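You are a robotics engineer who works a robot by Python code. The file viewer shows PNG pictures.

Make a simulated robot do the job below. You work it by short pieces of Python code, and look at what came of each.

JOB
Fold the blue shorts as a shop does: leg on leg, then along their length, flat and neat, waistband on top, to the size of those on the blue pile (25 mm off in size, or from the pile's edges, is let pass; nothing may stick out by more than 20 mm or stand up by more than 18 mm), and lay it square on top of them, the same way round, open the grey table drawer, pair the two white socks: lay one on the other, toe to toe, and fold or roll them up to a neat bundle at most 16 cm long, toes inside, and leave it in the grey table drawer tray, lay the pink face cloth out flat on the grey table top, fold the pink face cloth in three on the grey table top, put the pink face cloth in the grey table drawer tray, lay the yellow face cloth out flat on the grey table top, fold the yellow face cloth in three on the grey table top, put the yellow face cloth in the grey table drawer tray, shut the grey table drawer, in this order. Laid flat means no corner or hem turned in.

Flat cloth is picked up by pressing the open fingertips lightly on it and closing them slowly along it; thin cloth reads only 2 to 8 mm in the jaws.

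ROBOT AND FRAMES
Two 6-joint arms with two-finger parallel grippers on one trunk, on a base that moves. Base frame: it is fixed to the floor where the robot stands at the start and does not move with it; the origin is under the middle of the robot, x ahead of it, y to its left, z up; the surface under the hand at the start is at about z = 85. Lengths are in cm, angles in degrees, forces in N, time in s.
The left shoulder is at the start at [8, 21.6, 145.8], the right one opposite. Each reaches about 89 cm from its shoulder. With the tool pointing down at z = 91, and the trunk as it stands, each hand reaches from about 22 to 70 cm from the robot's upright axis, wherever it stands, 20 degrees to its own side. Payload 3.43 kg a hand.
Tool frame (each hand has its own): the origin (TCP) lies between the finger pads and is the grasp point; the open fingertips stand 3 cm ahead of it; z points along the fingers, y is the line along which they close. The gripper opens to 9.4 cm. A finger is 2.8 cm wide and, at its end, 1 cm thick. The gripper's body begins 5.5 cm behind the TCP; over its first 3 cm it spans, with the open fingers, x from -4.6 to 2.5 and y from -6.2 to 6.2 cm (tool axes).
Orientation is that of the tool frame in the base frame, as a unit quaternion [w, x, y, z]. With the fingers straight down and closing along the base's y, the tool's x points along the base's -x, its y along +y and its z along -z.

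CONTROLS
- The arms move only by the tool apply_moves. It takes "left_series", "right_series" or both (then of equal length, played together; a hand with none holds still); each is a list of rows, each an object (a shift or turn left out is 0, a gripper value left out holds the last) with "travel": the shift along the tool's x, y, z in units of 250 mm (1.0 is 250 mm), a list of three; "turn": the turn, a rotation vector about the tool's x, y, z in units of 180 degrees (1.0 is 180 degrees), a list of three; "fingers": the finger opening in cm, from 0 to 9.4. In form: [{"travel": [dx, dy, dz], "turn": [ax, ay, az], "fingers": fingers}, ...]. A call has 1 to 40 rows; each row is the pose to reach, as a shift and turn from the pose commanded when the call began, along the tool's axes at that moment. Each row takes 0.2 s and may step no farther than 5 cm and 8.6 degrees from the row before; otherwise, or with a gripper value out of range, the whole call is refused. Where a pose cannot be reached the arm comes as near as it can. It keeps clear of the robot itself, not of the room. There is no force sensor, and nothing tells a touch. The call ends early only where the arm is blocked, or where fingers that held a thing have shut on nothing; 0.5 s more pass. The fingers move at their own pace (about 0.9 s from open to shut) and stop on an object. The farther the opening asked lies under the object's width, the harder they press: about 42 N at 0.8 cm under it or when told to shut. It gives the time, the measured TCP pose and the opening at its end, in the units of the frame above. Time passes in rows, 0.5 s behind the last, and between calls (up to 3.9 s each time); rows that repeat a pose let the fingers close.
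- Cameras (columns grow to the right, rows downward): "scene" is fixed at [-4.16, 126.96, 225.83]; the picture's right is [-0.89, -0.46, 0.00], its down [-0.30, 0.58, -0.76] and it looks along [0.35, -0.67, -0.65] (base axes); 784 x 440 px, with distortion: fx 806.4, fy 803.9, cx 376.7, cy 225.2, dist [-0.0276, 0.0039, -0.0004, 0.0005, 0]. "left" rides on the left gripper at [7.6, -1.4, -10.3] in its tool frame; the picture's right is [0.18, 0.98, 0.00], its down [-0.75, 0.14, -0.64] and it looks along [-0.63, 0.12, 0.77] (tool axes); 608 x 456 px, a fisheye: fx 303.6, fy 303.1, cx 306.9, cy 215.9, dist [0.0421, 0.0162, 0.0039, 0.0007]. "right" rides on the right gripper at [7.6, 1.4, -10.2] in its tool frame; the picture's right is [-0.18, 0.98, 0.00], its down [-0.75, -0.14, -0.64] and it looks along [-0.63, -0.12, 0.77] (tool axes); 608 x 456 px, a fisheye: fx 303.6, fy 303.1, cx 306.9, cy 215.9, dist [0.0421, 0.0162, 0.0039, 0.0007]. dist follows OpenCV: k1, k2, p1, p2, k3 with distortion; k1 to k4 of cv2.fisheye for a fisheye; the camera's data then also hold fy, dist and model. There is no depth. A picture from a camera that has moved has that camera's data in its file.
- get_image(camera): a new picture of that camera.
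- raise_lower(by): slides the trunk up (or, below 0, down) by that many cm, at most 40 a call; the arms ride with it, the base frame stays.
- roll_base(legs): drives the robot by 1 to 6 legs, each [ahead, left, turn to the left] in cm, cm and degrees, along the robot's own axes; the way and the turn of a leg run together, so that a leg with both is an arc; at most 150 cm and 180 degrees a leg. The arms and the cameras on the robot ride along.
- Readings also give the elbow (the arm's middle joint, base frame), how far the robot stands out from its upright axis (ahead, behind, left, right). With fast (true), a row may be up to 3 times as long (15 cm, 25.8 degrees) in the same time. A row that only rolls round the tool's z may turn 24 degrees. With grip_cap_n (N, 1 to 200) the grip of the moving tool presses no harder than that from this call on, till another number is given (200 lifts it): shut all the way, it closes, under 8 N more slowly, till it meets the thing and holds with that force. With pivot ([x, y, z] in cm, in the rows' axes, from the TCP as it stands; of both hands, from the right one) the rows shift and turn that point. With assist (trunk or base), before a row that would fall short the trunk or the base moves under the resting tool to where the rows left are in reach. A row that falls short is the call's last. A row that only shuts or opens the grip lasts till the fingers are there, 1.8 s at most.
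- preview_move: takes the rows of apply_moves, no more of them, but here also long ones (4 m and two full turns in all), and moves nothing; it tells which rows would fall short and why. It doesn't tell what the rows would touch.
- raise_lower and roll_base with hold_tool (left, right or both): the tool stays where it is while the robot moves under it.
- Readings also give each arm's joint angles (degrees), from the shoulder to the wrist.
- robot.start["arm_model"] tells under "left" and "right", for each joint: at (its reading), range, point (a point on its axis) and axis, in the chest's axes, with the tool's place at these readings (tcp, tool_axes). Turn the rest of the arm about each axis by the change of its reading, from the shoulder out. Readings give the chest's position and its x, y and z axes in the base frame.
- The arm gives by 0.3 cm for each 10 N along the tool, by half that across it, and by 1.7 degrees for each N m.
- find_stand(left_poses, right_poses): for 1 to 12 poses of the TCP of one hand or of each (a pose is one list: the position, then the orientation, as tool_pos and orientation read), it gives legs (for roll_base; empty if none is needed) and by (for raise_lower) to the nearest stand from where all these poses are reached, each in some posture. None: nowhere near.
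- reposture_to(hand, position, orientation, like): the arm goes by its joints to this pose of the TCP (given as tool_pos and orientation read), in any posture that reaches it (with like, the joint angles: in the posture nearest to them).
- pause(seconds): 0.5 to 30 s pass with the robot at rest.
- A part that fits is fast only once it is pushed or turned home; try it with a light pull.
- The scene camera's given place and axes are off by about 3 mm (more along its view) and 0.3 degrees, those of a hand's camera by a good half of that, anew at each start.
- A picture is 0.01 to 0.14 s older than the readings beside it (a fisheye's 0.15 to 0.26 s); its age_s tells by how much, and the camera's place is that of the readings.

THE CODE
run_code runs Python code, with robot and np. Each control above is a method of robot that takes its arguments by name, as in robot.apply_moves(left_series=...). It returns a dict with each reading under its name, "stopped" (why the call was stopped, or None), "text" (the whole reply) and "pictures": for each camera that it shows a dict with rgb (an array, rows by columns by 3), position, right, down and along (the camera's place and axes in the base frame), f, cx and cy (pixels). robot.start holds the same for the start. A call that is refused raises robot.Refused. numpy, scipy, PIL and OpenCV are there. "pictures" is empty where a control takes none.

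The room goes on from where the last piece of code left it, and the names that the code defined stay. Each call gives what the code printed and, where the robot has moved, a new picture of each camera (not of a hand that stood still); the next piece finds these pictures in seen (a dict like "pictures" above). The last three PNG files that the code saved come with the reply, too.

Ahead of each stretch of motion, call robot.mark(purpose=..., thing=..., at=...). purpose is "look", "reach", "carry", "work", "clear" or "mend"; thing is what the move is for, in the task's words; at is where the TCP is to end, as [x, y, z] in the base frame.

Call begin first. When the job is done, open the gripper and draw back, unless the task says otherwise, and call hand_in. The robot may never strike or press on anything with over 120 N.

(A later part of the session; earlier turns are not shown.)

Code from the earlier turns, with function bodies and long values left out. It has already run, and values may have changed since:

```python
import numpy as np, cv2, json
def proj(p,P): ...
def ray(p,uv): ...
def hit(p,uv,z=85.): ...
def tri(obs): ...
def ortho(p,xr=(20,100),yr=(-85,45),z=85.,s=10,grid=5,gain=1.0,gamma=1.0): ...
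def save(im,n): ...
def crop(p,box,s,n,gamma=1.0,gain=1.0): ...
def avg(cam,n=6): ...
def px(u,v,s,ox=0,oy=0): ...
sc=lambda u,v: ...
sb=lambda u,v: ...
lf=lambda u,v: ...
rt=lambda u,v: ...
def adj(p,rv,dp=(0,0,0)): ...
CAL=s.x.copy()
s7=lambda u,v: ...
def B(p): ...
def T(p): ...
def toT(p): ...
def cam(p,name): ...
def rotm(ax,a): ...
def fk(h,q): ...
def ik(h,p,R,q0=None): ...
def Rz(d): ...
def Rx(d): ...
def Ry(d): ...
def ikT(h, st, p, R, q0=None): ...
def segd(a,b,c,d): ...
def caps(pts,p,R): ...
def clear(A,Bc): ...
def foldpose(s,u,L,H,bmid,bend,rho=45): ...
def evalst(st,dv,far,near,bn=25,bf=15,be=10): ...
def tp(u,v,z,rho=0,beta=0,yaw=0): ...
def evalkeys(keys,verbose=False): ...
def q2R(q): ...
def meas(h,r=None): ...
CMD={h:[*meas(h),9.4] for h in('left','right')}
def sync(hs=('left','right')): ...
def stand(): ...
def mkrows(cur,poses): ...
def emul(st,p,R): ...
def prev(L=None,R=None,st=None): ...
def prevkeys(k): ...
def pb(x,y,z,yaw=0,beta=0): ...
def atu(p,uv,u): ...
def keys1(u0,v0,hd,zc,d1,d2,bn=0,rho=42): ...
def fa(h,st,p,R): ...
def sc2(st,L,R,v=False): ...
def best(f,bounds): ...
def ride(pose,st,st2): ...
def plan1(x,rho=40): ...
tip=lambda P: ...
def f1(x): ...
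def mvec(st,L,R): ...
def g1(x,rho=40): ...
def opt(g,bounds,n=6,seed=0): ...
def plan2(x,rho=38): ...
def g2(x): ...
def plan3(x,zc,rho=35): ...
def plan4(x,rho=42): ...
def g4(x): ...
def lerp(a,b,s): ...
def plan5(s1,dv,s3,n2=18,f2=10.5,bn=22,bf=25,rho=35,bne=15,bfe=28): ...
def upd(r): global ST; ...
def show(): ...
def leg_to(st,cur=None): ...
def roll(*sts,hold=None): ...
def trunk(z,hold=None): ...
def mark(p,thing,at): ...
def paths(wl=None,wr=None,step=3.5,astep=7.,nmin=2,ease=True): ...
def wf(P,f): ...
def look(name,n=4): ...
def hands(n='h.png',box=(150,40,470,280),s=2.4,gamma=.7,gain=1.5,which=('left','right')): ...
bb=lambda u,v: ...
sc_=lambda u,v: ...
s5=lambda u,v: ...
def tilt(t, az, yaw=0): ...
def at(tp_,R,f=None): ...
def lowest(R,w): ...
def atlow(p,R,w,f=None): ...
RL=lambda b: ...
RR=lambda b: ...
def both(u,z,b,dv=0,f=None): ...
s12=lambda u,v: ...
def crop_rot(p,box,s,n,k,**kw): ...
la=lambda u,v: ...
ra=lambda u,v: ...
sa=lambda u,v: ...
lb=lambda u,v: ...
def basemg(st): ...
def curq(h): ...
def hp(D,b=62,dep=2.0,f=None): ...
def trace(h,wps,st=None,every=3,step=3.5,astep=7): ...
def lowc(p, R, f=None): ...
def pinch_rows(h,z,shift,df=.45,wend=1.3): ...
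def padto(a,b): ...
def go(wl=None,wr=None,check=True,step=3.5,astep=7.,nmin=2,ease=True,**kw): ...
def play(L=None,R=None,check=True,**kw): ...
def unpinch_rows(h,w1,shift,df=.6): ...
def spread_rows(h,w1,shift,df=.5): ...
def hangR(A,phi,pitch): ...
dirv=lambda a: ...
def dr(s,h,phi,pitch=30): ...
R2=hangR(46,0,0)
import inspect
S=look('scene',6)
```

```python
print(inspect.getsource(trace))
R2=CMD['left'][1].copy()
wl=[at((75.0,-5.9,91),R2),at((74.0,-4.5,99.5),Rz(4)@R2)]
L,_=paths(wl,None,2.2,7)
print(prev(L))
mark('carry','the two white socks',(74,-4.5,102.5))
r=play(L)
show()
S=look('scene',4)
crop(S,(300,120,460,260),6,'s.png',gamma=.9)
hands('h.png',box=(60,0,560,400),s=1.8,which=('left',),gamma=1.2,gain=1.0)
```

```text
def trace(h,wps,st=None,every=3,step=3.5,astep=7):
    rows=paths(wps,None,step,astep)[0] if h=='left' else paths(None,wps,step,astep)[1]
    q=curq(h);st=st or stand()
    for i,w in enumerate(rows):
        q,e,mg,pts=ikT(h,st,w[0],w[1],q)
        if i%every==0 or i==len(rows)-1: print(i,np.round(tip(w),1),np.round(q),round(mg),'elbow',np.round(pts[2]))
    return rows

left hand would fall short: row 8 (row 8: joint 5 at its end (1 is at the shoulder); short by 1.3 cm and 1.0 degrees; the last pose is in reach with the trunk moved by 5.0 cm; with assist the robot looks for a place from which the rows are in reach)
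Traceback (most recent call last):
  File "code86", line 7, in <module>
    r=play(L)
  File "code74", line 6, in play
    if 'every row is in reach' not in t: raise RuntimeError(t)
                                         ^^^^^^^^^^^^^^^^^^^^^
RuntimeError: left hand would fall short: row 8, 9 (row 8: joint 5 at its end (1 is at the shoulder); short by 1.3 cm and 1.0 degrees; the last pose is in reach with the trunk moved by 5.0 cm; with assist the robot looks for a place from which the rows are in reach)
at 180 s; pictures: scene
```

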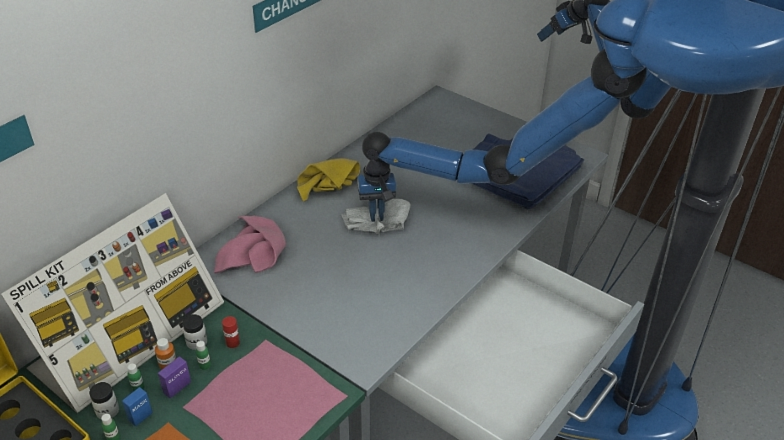

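```python
def lean(t,az): return Rz(az)@Ry(-t)@Rz(-az)
wl=[at((75.0,-5.9,91),lean(2,24)@R2),at((74.0,-4.5,99.5),lean(8,24)@Rz(4)@R2)]
L,_=paths(wl,None,2.2,7)
print(prev(L))
r=play(L)
show()
S=look('scene',4)
crop(S,(300,120,460,260),6,'s.png',gamma=.9)
hands('h.png',box=(60,0,560,400),s=1.8,which=('left',),gamma=1.2,gain=1.0)
```

```text
every row is in reach
stand [ 17.1 -47.6  -2.1 140. ] t 182.3
left tip [73.95 -4.55 99.61] cmd [74.  -4.5 99.5] z [ 0.12  0.06 -0.99] w 1.08 q [26.4, 28.5, 0.0, 92.2, -0.3, -112.9, -64.0]
right tip [ 72.02 -86.07 109.82] cmd [ 72.01 -86.08 109.77] z [ 0.62 -0.16 -0.76] w 6.52 q [18.9, 14.4, 0.0, 125.6, 4.4, -100.0, -3.9]
Traceback (most recent call last):
  File "code87", line 7, in <module>
    S=look('scene',4)
  File "code24", line 2, in look
    def look(name,n=4): return cam(avg(name,n),name)
                               ~~~^^^^^^^^^^^^^^^^^^
  File "code6", line 11, in cam
    if name=='scene': return toT(S(p))
                                 ~^^^
TypeError: 'dict' object is not callable
at 182 s; pictures: scene, left
```

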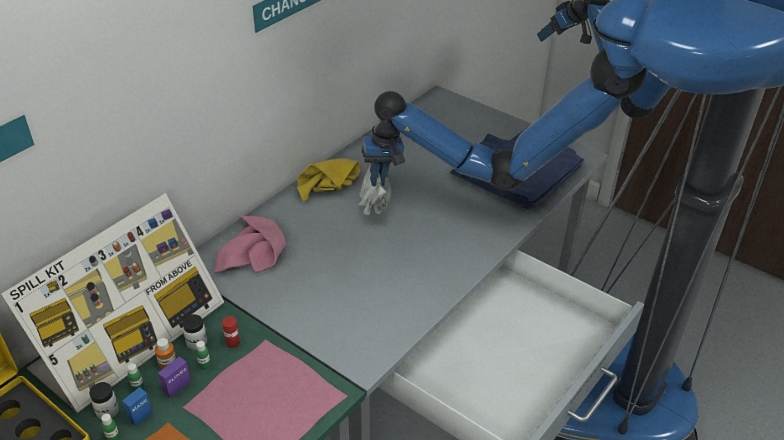

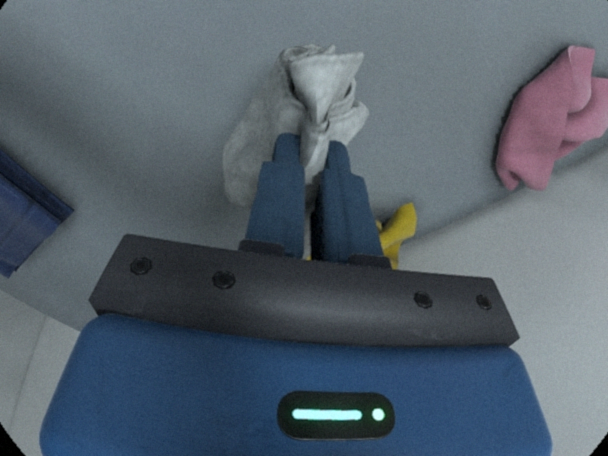

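```python
SCAL={k:v for k,v in S.items() if k!='rgb'}
def S_(p): return adj(p,CAL[0:3],CAL[3:6])
def cam(p,name):
    if name=='scene': return toT(S_(p))
    return toT(p)
sp=look('scene',6)
print(np.abs(sp['position']-SCAL['position']).max(),np.abs(sp['along']-SCAL['along']).max())
crop(sp,(330,150,430,235),10,'s.png',gamma=.9)
hands('h.png',box=(180,20,420,260),s=4,which=('left',),gamma=1.0,gain=1.3)
rp=look('right',4);print(proj(rp,np.array([74,-4.5,94.])))
crop(rp,(0,0,608,456),1.8,'r.png',gamma=.8,gain=1.2)
```

```text
0.0 0.0
[303906.9     -75.71]
at 183 s; pictures: s.png, h.png, r.png
```

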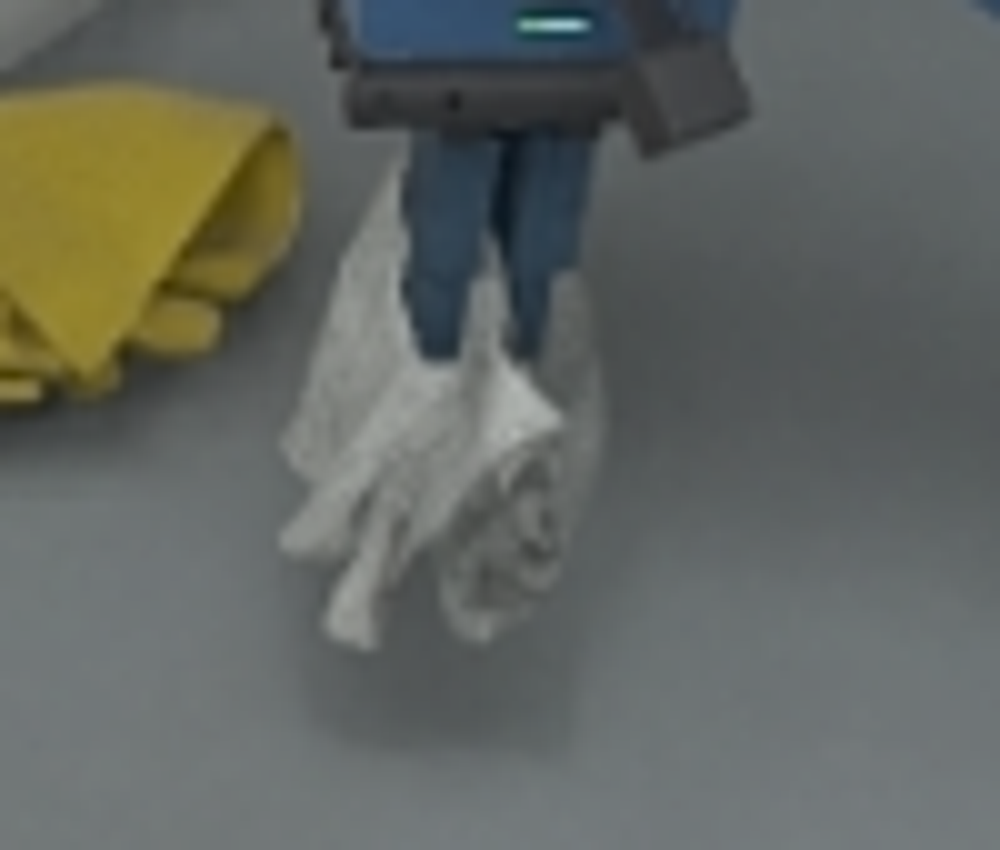

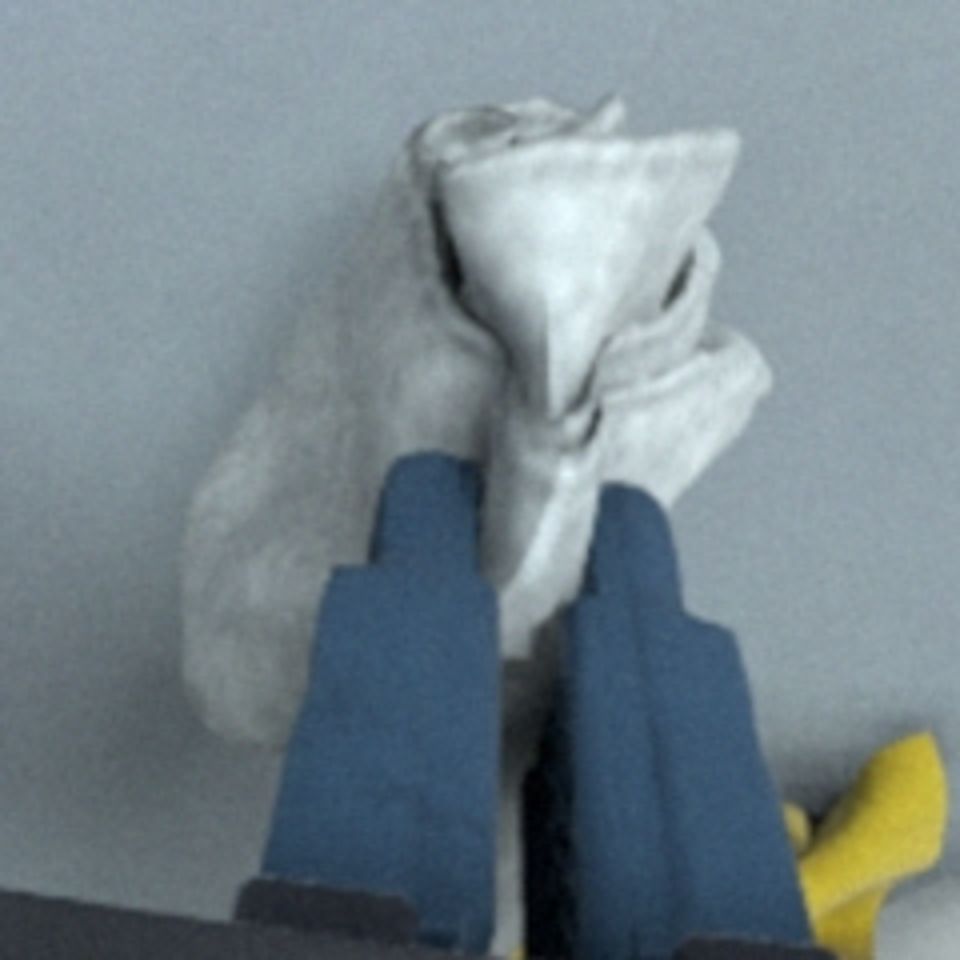

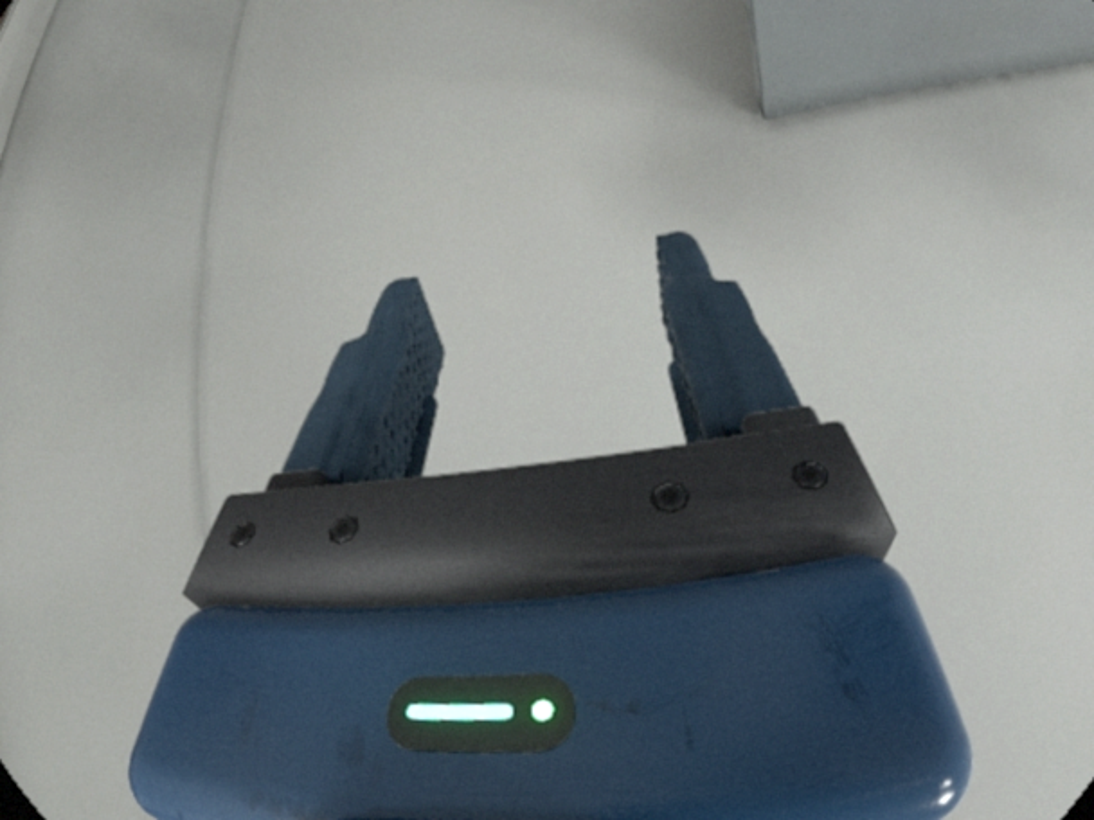

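```python
sh=np.array([25.9,-26.3])
def arc(az,r,z): return (sh[0]+r*np.cos(np.radians(az)),sh[1]+r*np.sin(np.radians(az)),z)
wl=[at(arc(42,52.5,99.5),lean(10,42)@hangR(105,0,0)),
    at(arc(60,52,99.5),lean(11,60)@hangR(160,0,0)),
    at(arc(78,50,98.5),lean(12,78)@hangR(215,0,0)),
    at(arc(93,47.5,94),lean(12,92)@hangR(260,0,0)),
    at((20,20.5,88),hangR(270,-12,0))]
rows=trace('left',wl,every=3,step=3.5,astep=7.5)
print(len(rows),prev(rows))
```

```text
0 [73.5 -3.4 99.5] [  28.   28.   93.    0. -112.  -62.] 3 elbow [ 44. -18. 110.]
3 [71.6 -0.  99.5] [  32.   28.   93.    0. -112.  -53.] 3 elbow [ 43. -16. 110.]
6 [69.2  3.7 99.5] [  37.   27.   94.    0. -112.  -43.] 3 elbow [ 42. -15. 109.]
9 [65.9  7.8 99.5] [  43.   27.   95.    0. -112.  -30.] 3 elbow [ 41. -14. 109.]
12 [61.4 12.3 99.5] [  49.   26.   96.    0. -111.  -16.] 4 elbow [ 39. -12. 109.]
15 [55.6 16.8 99.5] [  58.   26.   96.    0. -111.    0.] 4 elbow [ 37. -11. 109.]
18 [49.  19.8 99.5] [  65.   24.   98.   -0. -111.   17.] 4 elbow [ 34. -10. 109.]
21 [42.  21.9 99. ] [  74.   23.  100.    0. -111.   34.] 4 elbow [ 31. -10. 108.]
24 [35.5 22.6 98.4] [  81.   21.  102.   -0. -111.   49.] 4 elbow [ 29. -10. 107.]
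27 [29.7 22.1 97.1] [  88.   18.  104.    0. -109.   62.] 6 elbow [ 27. -12. 107.]
30 [25.2 21.4 95.1] [  93.   15.  103.    0. -107.   72.] 8 elbow [ 26. -13. 106.]
33 [21.8 20.9 91.9] [  97.   13.  100.    1. -102.   79.] 10 elbow [ 25. -14. 106.]
35 [20.  20.5 88. ] [100.  12.  95.   2. -95.  82.] 7 elbow [ 24. -16. 105.]
36 left hand would fall short: row 27, 28, 29, 30, 31, 32, 33, 34, 35, 36 (row 27: joint 5 at its end (1 is at the shoulder); short by 1.1 cm and 193.0 degrees; another posture of the arm reaches the last pose; with assist the robot looks for a place from which the rows are in reach)
at 183 s; pictures: scene
```

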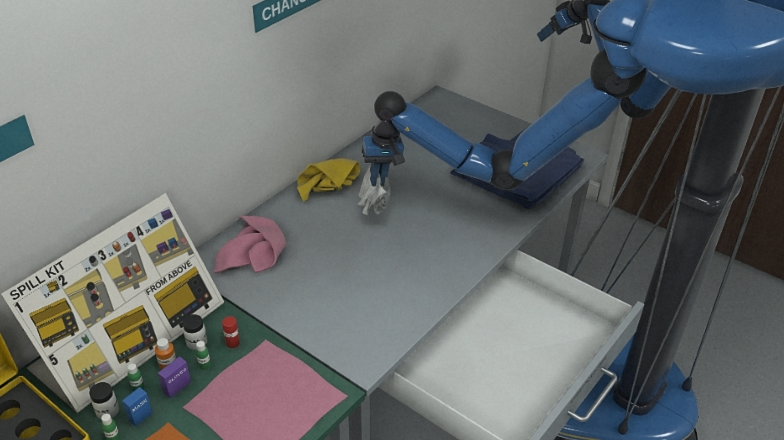

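```python
_mk0=mkrows
def mkrows(c,ps):
    rows=_mk0(c,ps);last=np.zeros(3)
    for r_ in rows:
        v=np.array(r_['turn'],float);n=np.linalg.norm(v)
        if n>1e-6:
            alt=v-2*v/n
            if np.linalg.norm(alt-last)<np.linalg.norm(v-last): v=alt
        r_['turn']=[float(x) for x in v];last=v
    return rows
print(prev(rows))
```

```text
every row is in reach
at 183 s; pictures: scene
```

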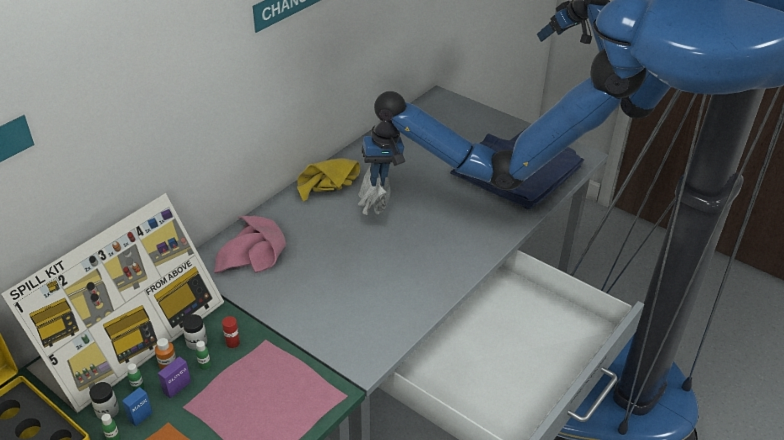

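```python
for v_,ph in((14,-30),(12,-30),(12,-38),(14,-38),(14,-45),(10,-30)):
    P=at((20,v_,76.5),hangR(270,ph,0))
    print(v_,ph,prev(rows[::2]+[rows[-1],P]))
```

```text
14 -30 every row is in reach
12 -30 every row is in reach
12 -38 left hand would fall short: row 20 (row 20: the arm would meet the robot's body; short by 2.5 cm and 4.0 degrees; the last pose is in reach with the trunk moved by 5.0 cm; with assist the robot looks for a place from which the rows are in reach)
14 -38 every row is in reach
14 -45 left hand would fall short: row 20 (row 20: the arm would meet the robot's body; short by 2.2 cm and 9.0 degrees; the last pose is in reach with the trunk moved by 5.0 cm; with assist the robot looks for a place from which the rows are in reach)
10 -30 left hand would fall short: row 20 (row 20: the arm would meet the robot's body; short by 2.1 cm and 2.0 degrees; the last pose is in reach with the trunk moved by 10.0 cm; with assist the robot looks for a place from which the rows are in reach)
at 183 s; pictures: scene
```

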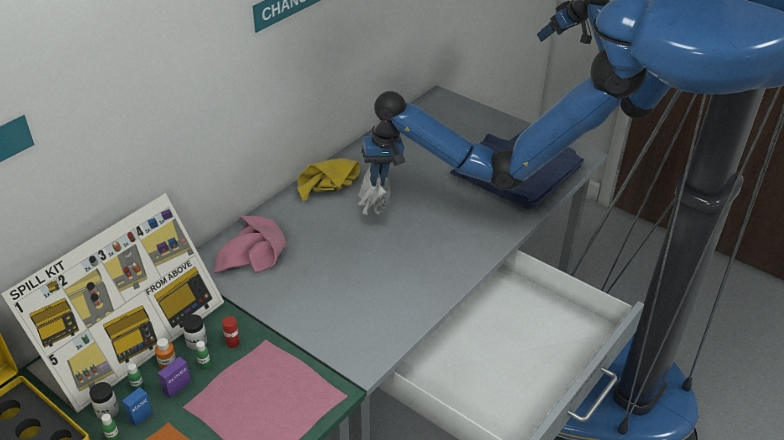

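```python
wl[-1]=at((20,21.5,87.5),hangR(270,-14,0))
mark('carry','the two white socks',(20,21,90.4))
r=go(wl,None,step=3.8,astep=7.6)
show()
sp=look('scene',6);lp=look('left',4)
crop(sp,(370,230,670,440),3.6,'s.png',gamma=1.3)
crop(lp,(0,0,608,456),2,'h.png',gamma=1.0,gain=1.0)
```

```text
stand [ 17.1 -47.6  -2.1 140. ] t 191.2
left tip [19.89 21.36 87.78] cmd [20.  21.5 87.5] z [-0.    0.24 -0.97] w 1.0 q [100.1, 11.4, 0.0, 95.0, 1.6, -92.6, 82.5]
right tip [ 72.02 -86.07 109.82] cmd [ 72.01 -86.08 109.77] z [ 0.62 -0.16 -0.76] w 6.52 q [18.9, 14.4, 0.0, 125.6, 4.4, -100.0, -3.9]
at 192 s; pictures: scene, left, s.png, h.png
```

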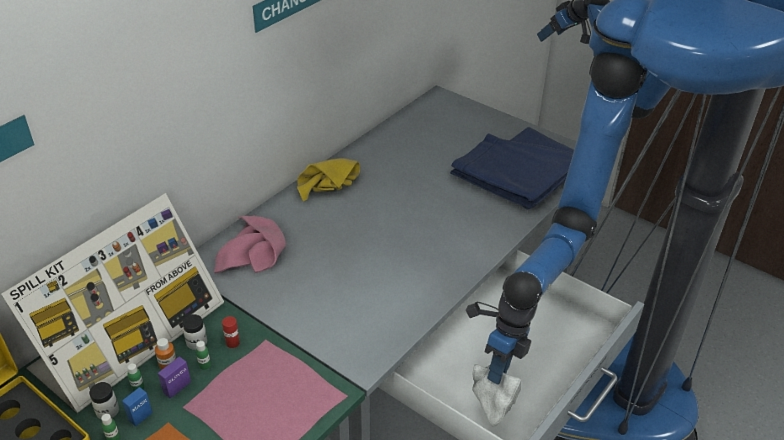

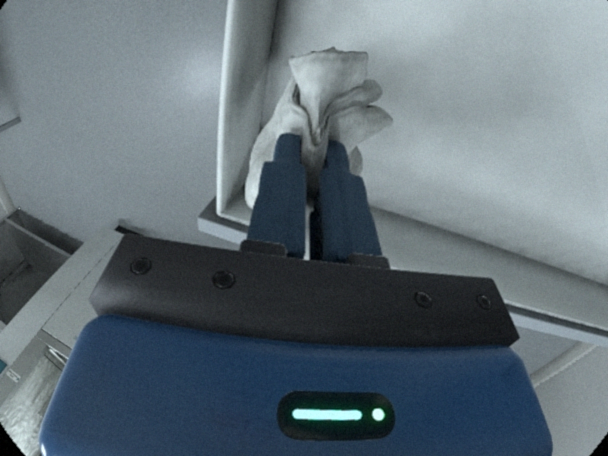

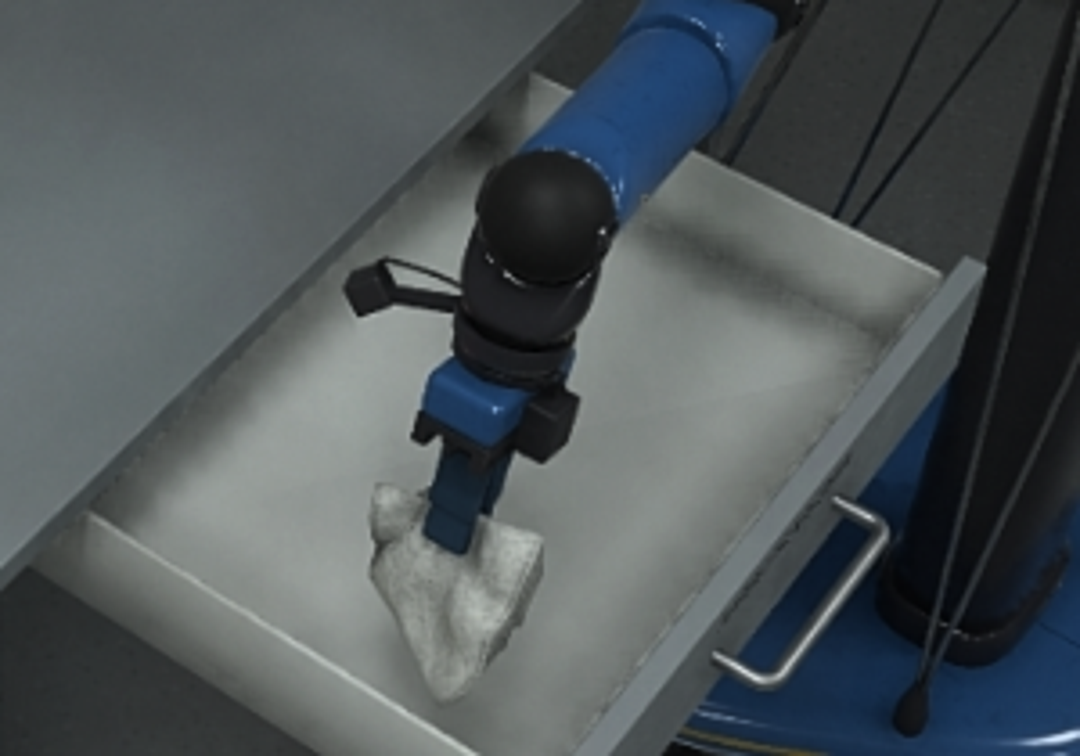

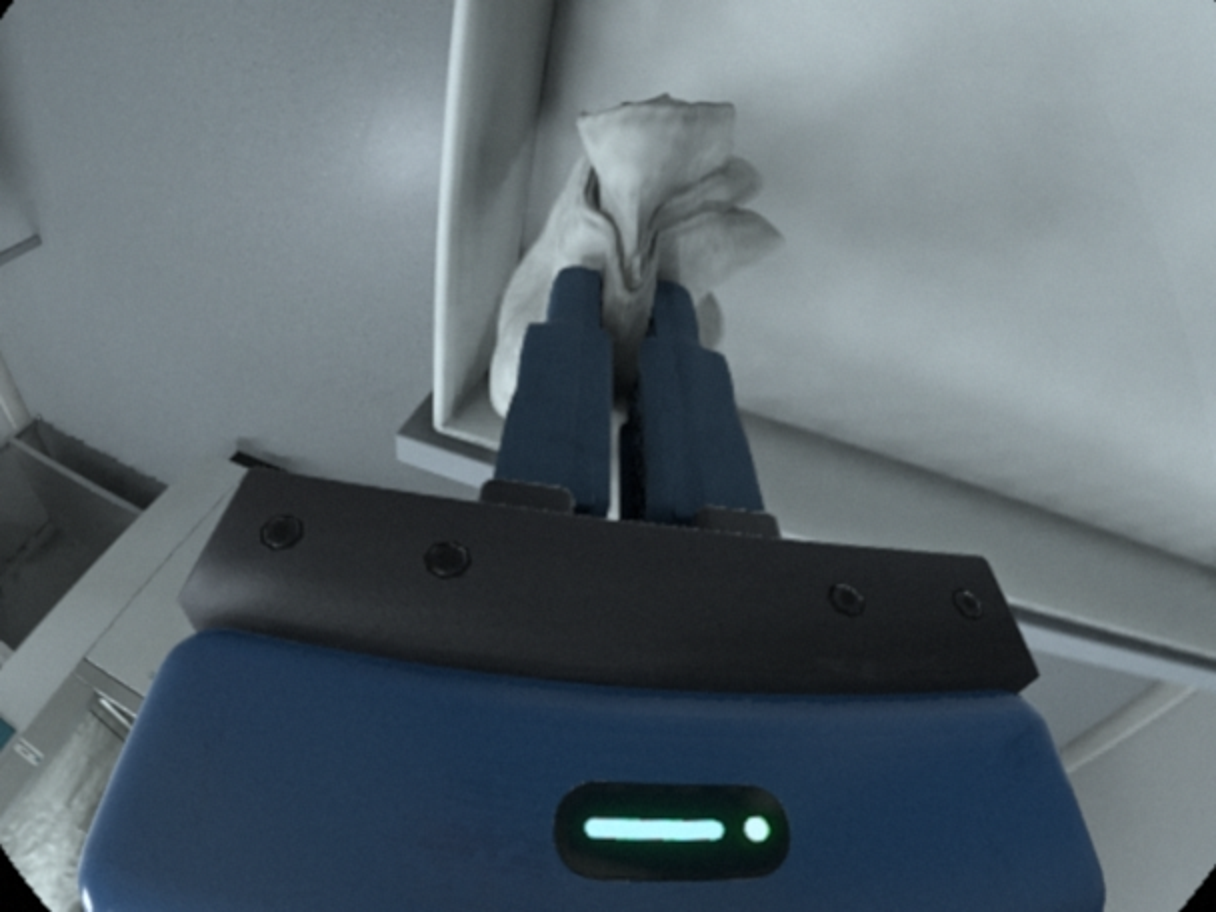

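```python
def lineplane(p,uvs,ax):
    # line along axis ax (0:u,1:v): returns (c0,z0,slope d c/d z)
    o=1-ax;ds=np.array([ray(p,np.array(x,float)) for x in uvs]);return p['position'][o],p['position'][2],np.mean(ds[:,o]/ds[:,2]),ds[:,o]/ds[:,2]
def inter(a,b):
    z=(b[0]-a[0]+a[2]*a[1]-b[2]*b[1])/(a[2]-b[2]);return a[0]+a[2]*(z-a[1]),z
h2=lambda u,v:px(u,v,2,0,0);s36=lambda u,v:px(u,v,3.6,370,230)
a=lineplane(lp,[h2(466,10),h2(453,200),h2(446,400)],0);b=lineplane(sp,[s36(92,512),s36(280,627),s36(470,750)],0)
print(a,b);v_,z_=inter(a,b);print('left wall top inner',v_,z_)
c=lineplane(lp,[h2(552,10),h2(537,130),h2(524,245)],0);print(c,'floor z',c[1]+(v_-c[0])/c[2])
d=lineplane(lp,[h2(750,411),h2(1000,495),h2(1200,568)],1);e=lineplane(lp,[h2(450,428),h2(495,442),h2(1020,604),h2(1200,648)],1);print(d,e)
for zt in(z_,): 
    u_=e[0]+e[2]*(zt-e[1]);print('front inner u',u_,'floor z',d[1]+(u_-d[0])/d[2])
print('sock low tip',[np.round(hit(sp,s36(445,700),z),1) for z in(75,77,79)])
```

```text
(np.float64(19.608381127417566), np.float64(100.93), np.float64(-0.4924435276546523), array([-0.5 , -0.49, -0.49])) (np.float64(123.61556882170447), np.float64(225.9274002557136), np.float64(0.6508243914941853), array([0.65, 0.65, 0.65]))
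left wall top inner 29.367001151631563 81.11327081951688
(np.float64(19.608381127417566), np.float64(100.93), np.float64(-0.344750593828919), array([-0.35, -0.34, -0.34])) floor z 72.62368175459426
(np.float64(27.59072107723781), np.float64(100.93), np.float64(0.6671165516785958), array([0.66, 0.67, 0.67])) (np.float64(27.59072107723781), np.float64(100.93), np.float64(0.950524397595512), array([0.95, 0.95, 0.96, 0.94]))
front inner u 8.754436510645686 floor z 72.69462715668448
sock low tip [array([17.8, 23.3, 75. ]), array([17.2, 24.7, 77. ]), array([16.6, 26. , 79. ])]
at 192 s; pictures: none, as the robot has not moved
```

```python
wl=[at((20,24.0,84.6),hangR(270,-22,0)),at((20,22,80.8),hangR(270,-28,0)),at((20,17.6,77.5),hangR(270,-31,0)),at((20,13.2,74.9),hangR(270,-32,0))]
L,_=paths(wl,None,1.7,5)
print(len(L),prev(L))
mark('work','the two white socks',(20,11.6,77.4))
r=play(L)
show()
sp=look('scene',6);lp=look('left',4)
crop(sp,(430,330,570,440),8,'s.png',gamma=1.3)
crop(lp,(140,0,480,280),3.4,'h.png',gamma=1.0,gain=1.0)
```

```text
13 every row is in reach
stand [ 17.1 -47.6  -2.1 140. ] t 195.0
left tip [19.88 13.08 75.19] cmd [20.  13.2 74.9] z [-0.    0.53 -0.85] w 0.98 q [104.4, -11.2, 0.0, 92.1, 8.3, -49.5, 74.3]
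right tip [ 72.01 -86.1  109.8 ] cmd [ 72.01 -86.08 109.77] z [ 0.62 -0.16 -0.76] w 6.52 q [18.9, 14.4, 0.0, 125.6, 4.4, -100.0, -3.9]
at 195 s; pictures: scene, left, s.png, h.png
```

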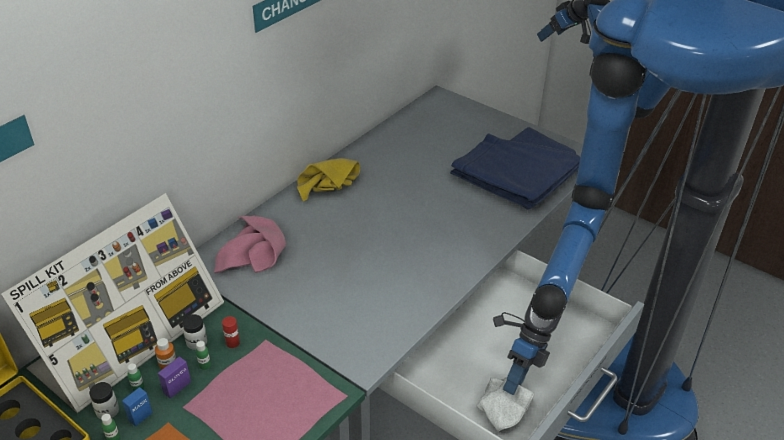

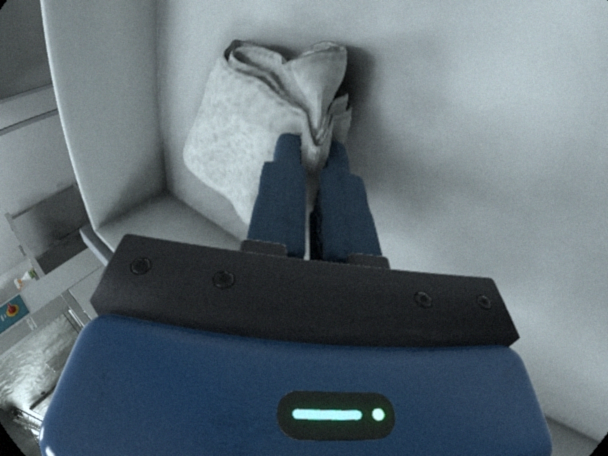

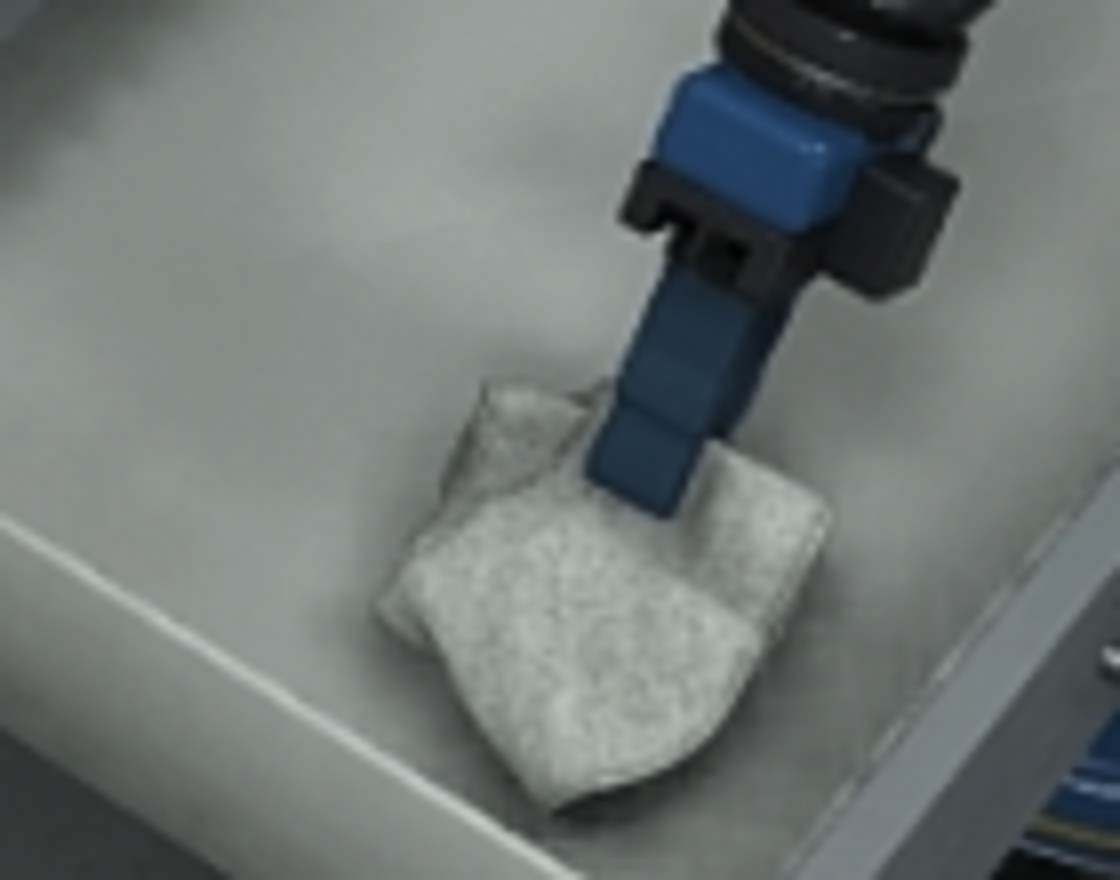

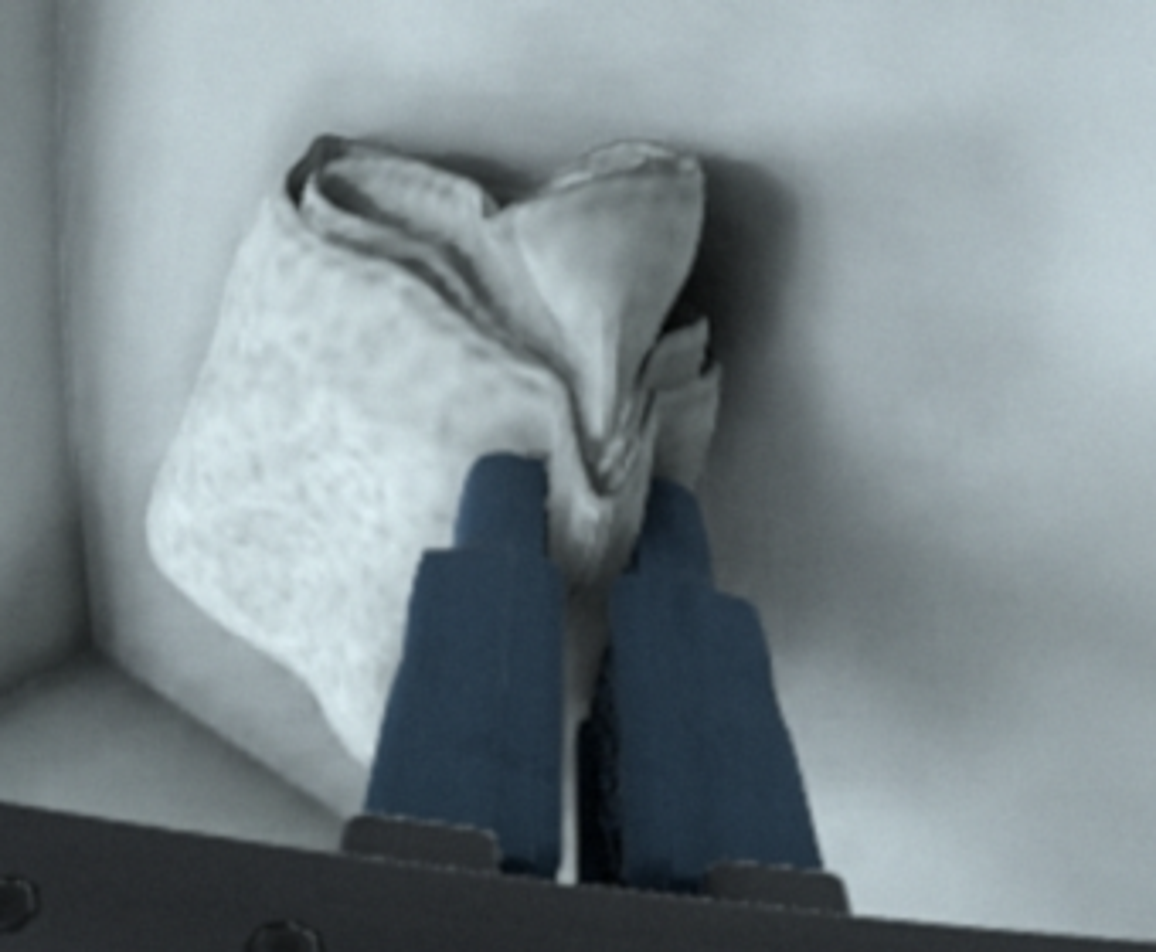

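```python
P0=at((20,13.2,74.9),hangR(270,-32,0))
L0=[wf(P0,1.6),wf(P0,2.6),wf(P0,None)]
keep=[CMD['left'][0].copy(),CMD['left'][1].copy(),CMD['left'][2]]
CMD['left'][2]=2.6
L1_,_=paths([at((20,11.8,77.0),hangR(270,-27,0)),at((20.5,11,80.5),hangR(270,-20,0)),at((23,12.5,87),hangR(262,-12,0))],None,2.2,6)
CMD['left'][2]=keep[2]
print(prev(L0+L1_))
mark('clear','the two white socks',(23,12,90))
r=play(L0+L1_)
show()
sp=look('scene',6);lp=look('left',4)
crop(sp,(430,330,570,440),8,'s.png',gamma=1.3)
crop(lp,(140,0,480,280),3.4,'h.png',gamma=1.0,gain=1.0)
```

```text
every row is in reach
stand [ 17.1 -47.6  -2.1 140. ] t 199.1
left tip [22.85 12.37 87.25] cmd [23.  12.5 87. ] z [ 0.03  0.21 -0.98] w 2.6 q [98.2, -1.9, 0.0, 110.4, 2.8, -96.6, 77.2]
right tip [ 72.01 -86.06 109.82] cmd [ 72.01 -86.08 109.77] z [ 0.62 -0.16 -0.76] w 6.52 q [18.9, 14.4, 0.0, 125.6, 4.4, -100.0, -3.9]
at 199 s; pictures: scene, left, s.png, h.png
```

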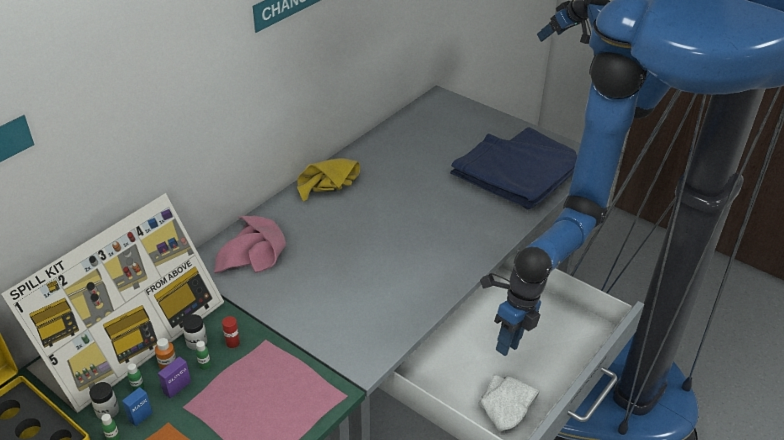

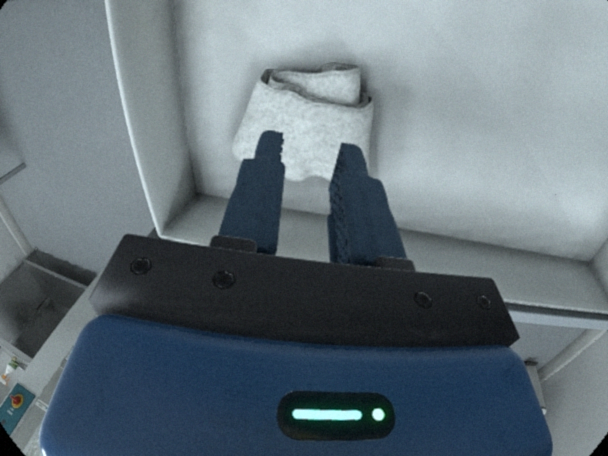

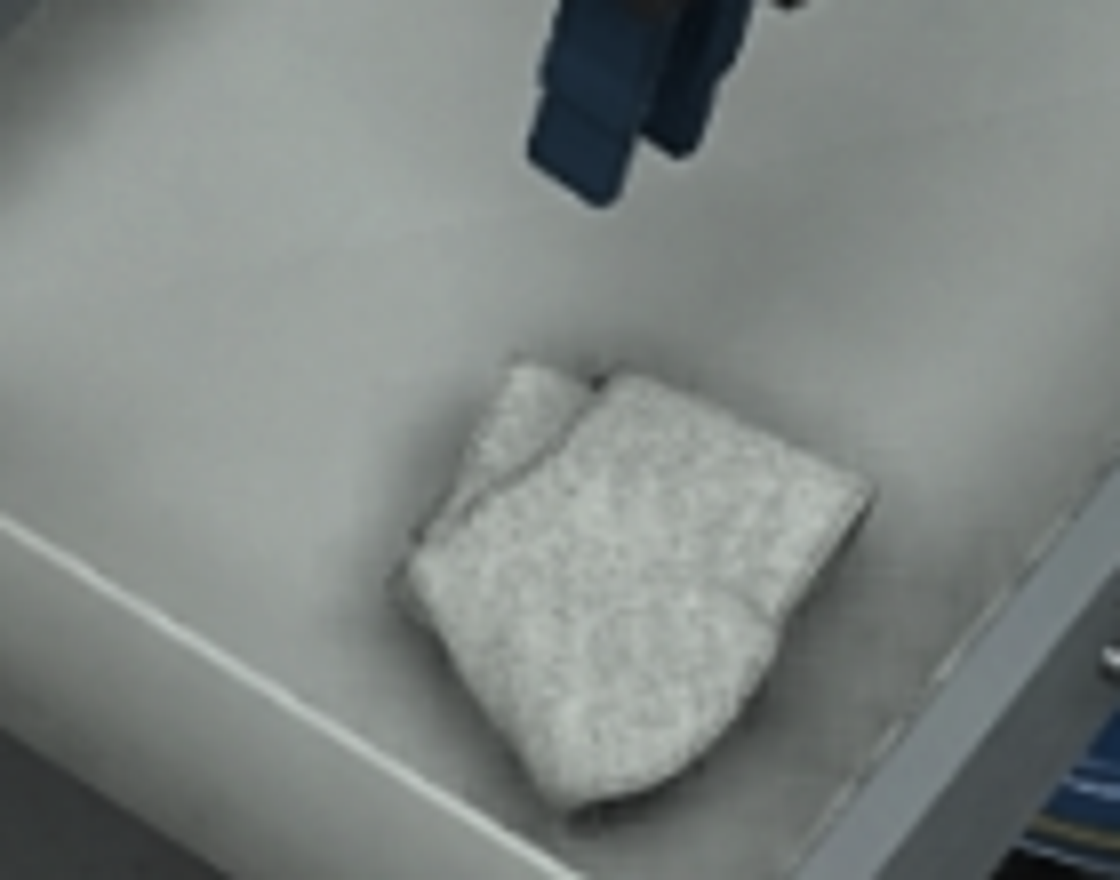

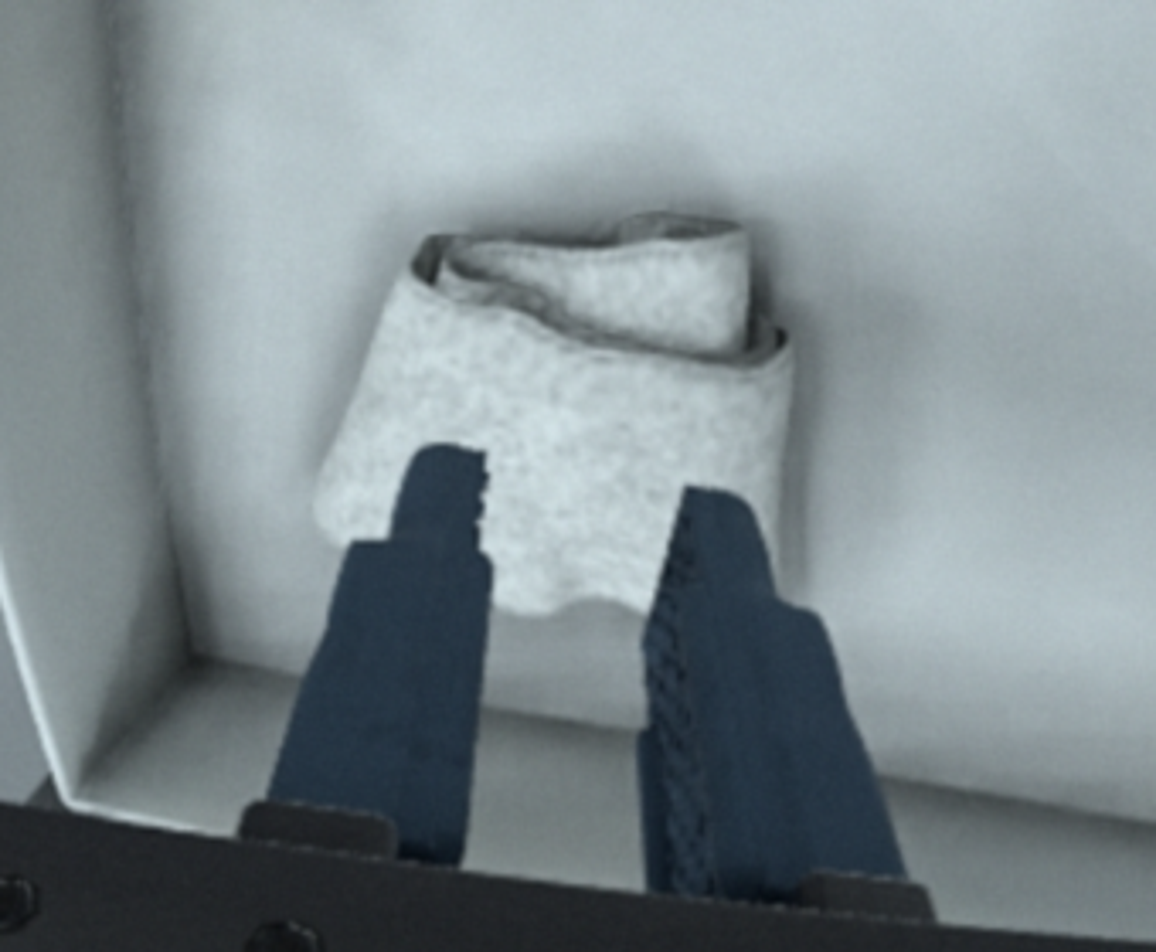

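```python
s8=lambda u,v:px(u,v,8,430,330);h34=lambda u,v:px(u,v,3.4,140,0)
pts={'heel tip':((568,803),(316,505)),'heel far':((413,565),(412,268)),'fold foot':((520,365),(748,230)),'fold leg':((625,378),(792,350))}
for k,(a,b) in pts.items(): print(k,tri([(sp,s8(*a)),(lp,h34(*b))]))
out=[(568,808),(660,785),(720,735),(778,630),(875,490),(640,372),(518,360),(430,520),(388,582),(440,665)]
P=np.array([hit(sp,s8(*x),74.8) for x in out])[:,:2];print(P.round(1))
rect=cv2.minAreaRect(P.astype(np.float32));print(rect,np.max(np.linalg.norm(P[:,None]-P[None],axis=-1)))
save(np.hstack([ortho(sp,(8,32),(4,32),74.8,24,2,gamma=1.3),ortho(lp,(8,32),(4,32),74.8,24,2)]),'o.png')
```

```text
heel tip (array([16.11, 22.94, 73.81]), [array([-0.6,  0.1]), array([0.5, 0.9])])
heel far (array([23.85, 19.32, 74.56]), [array([-0.9, -0.1]), array([0.9, 1.9])])
fold foot (array([25.6 , 10.82, 74.05]), [array([-0.8,  0. ]), array([0.9, 1.9])])
fold leg (array([22.78,  9.36, 74.21]), [array([-0.5,  0.1]), array([0.6, 1. ])])
[[15.6 23.7]
 [14.1 21.4]
 [13.6 18.9]
 [14.2 14.7]
 [14.6  8.7]
 [22.3  9.2]
 [25.3 11.1]
 [24.1 17.7]
 [23.8 20.3]
 [21.1 21.8]]
((19.341100692749023, 16.490509033203125), (10.893852233886719, 14.988663673400879), 5.611409664154053) 15.86768889811155
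at 199 s; pictures: o.png
```

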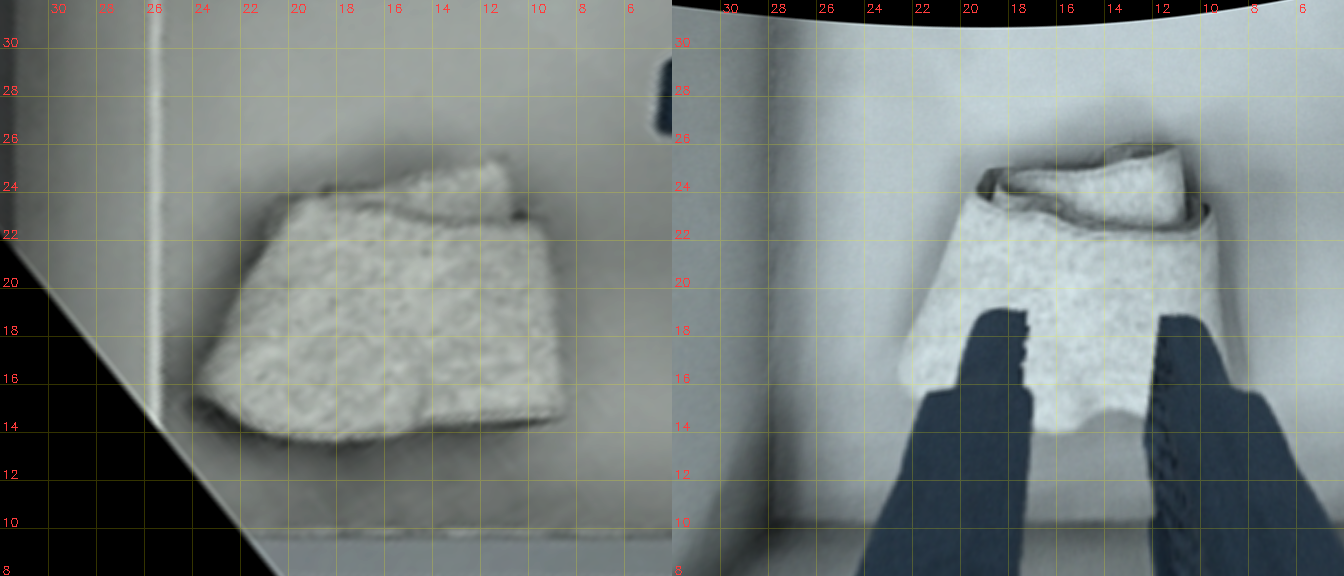

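```python
print(r['text'])
sp=look('scene',10)
crop(sp,(200,200,300,285),11,'s.png',gamma=.9,gain=1.1)
crop(sp,(285,145,370,210),12,'y.png',gamma=.9,gain=1.1)
save(ortho(lp,(-140,60),(-120,120),0,4.5,20),'o.png')
```

```text
t: 199.1
left_tool_pos: [24.67, 6.92, 90.18]
left_orientation: [-0.105, 0.98, -0.166, 0.017]
left_gripper_width: 2.6
left_joint angles: [98.2, -1.9, 0.0, 110.4, 2.8, -96.6, 77.2]
left_elbow: [20.1, -28.3, 103.7]
right_tool_pos: [51.5, -97.93, 112.11]
right_orientation: [0.335, 0.216, 0.914, -0.076]
right_gripper_width: 6.52
right_joint angles: [18.9, 14.4, 0.0, 125.6, 4.4, -100.0, -3.9]
right_elbow: [20.1, -79.5, 105.8]
left joints allow a turn about the tool's z of: [250.0, -90.0]
trunk travel left (down, up): [-73.2, 10.8]
robot x, y, heading: [7.15, -50.03, -13.7]
stands out: [59.0, 40.0, 63.0, 41.0]
chest position: [6.94, -49.82, 140.0]
chest axes: [[0.9706, -0.2409, -0.0001], [0.2409, 0.9706, -0.0001], [0.0002, 0.0001, 1.0]]
at 199 s; pictures: s.png, y.png, o.png
```

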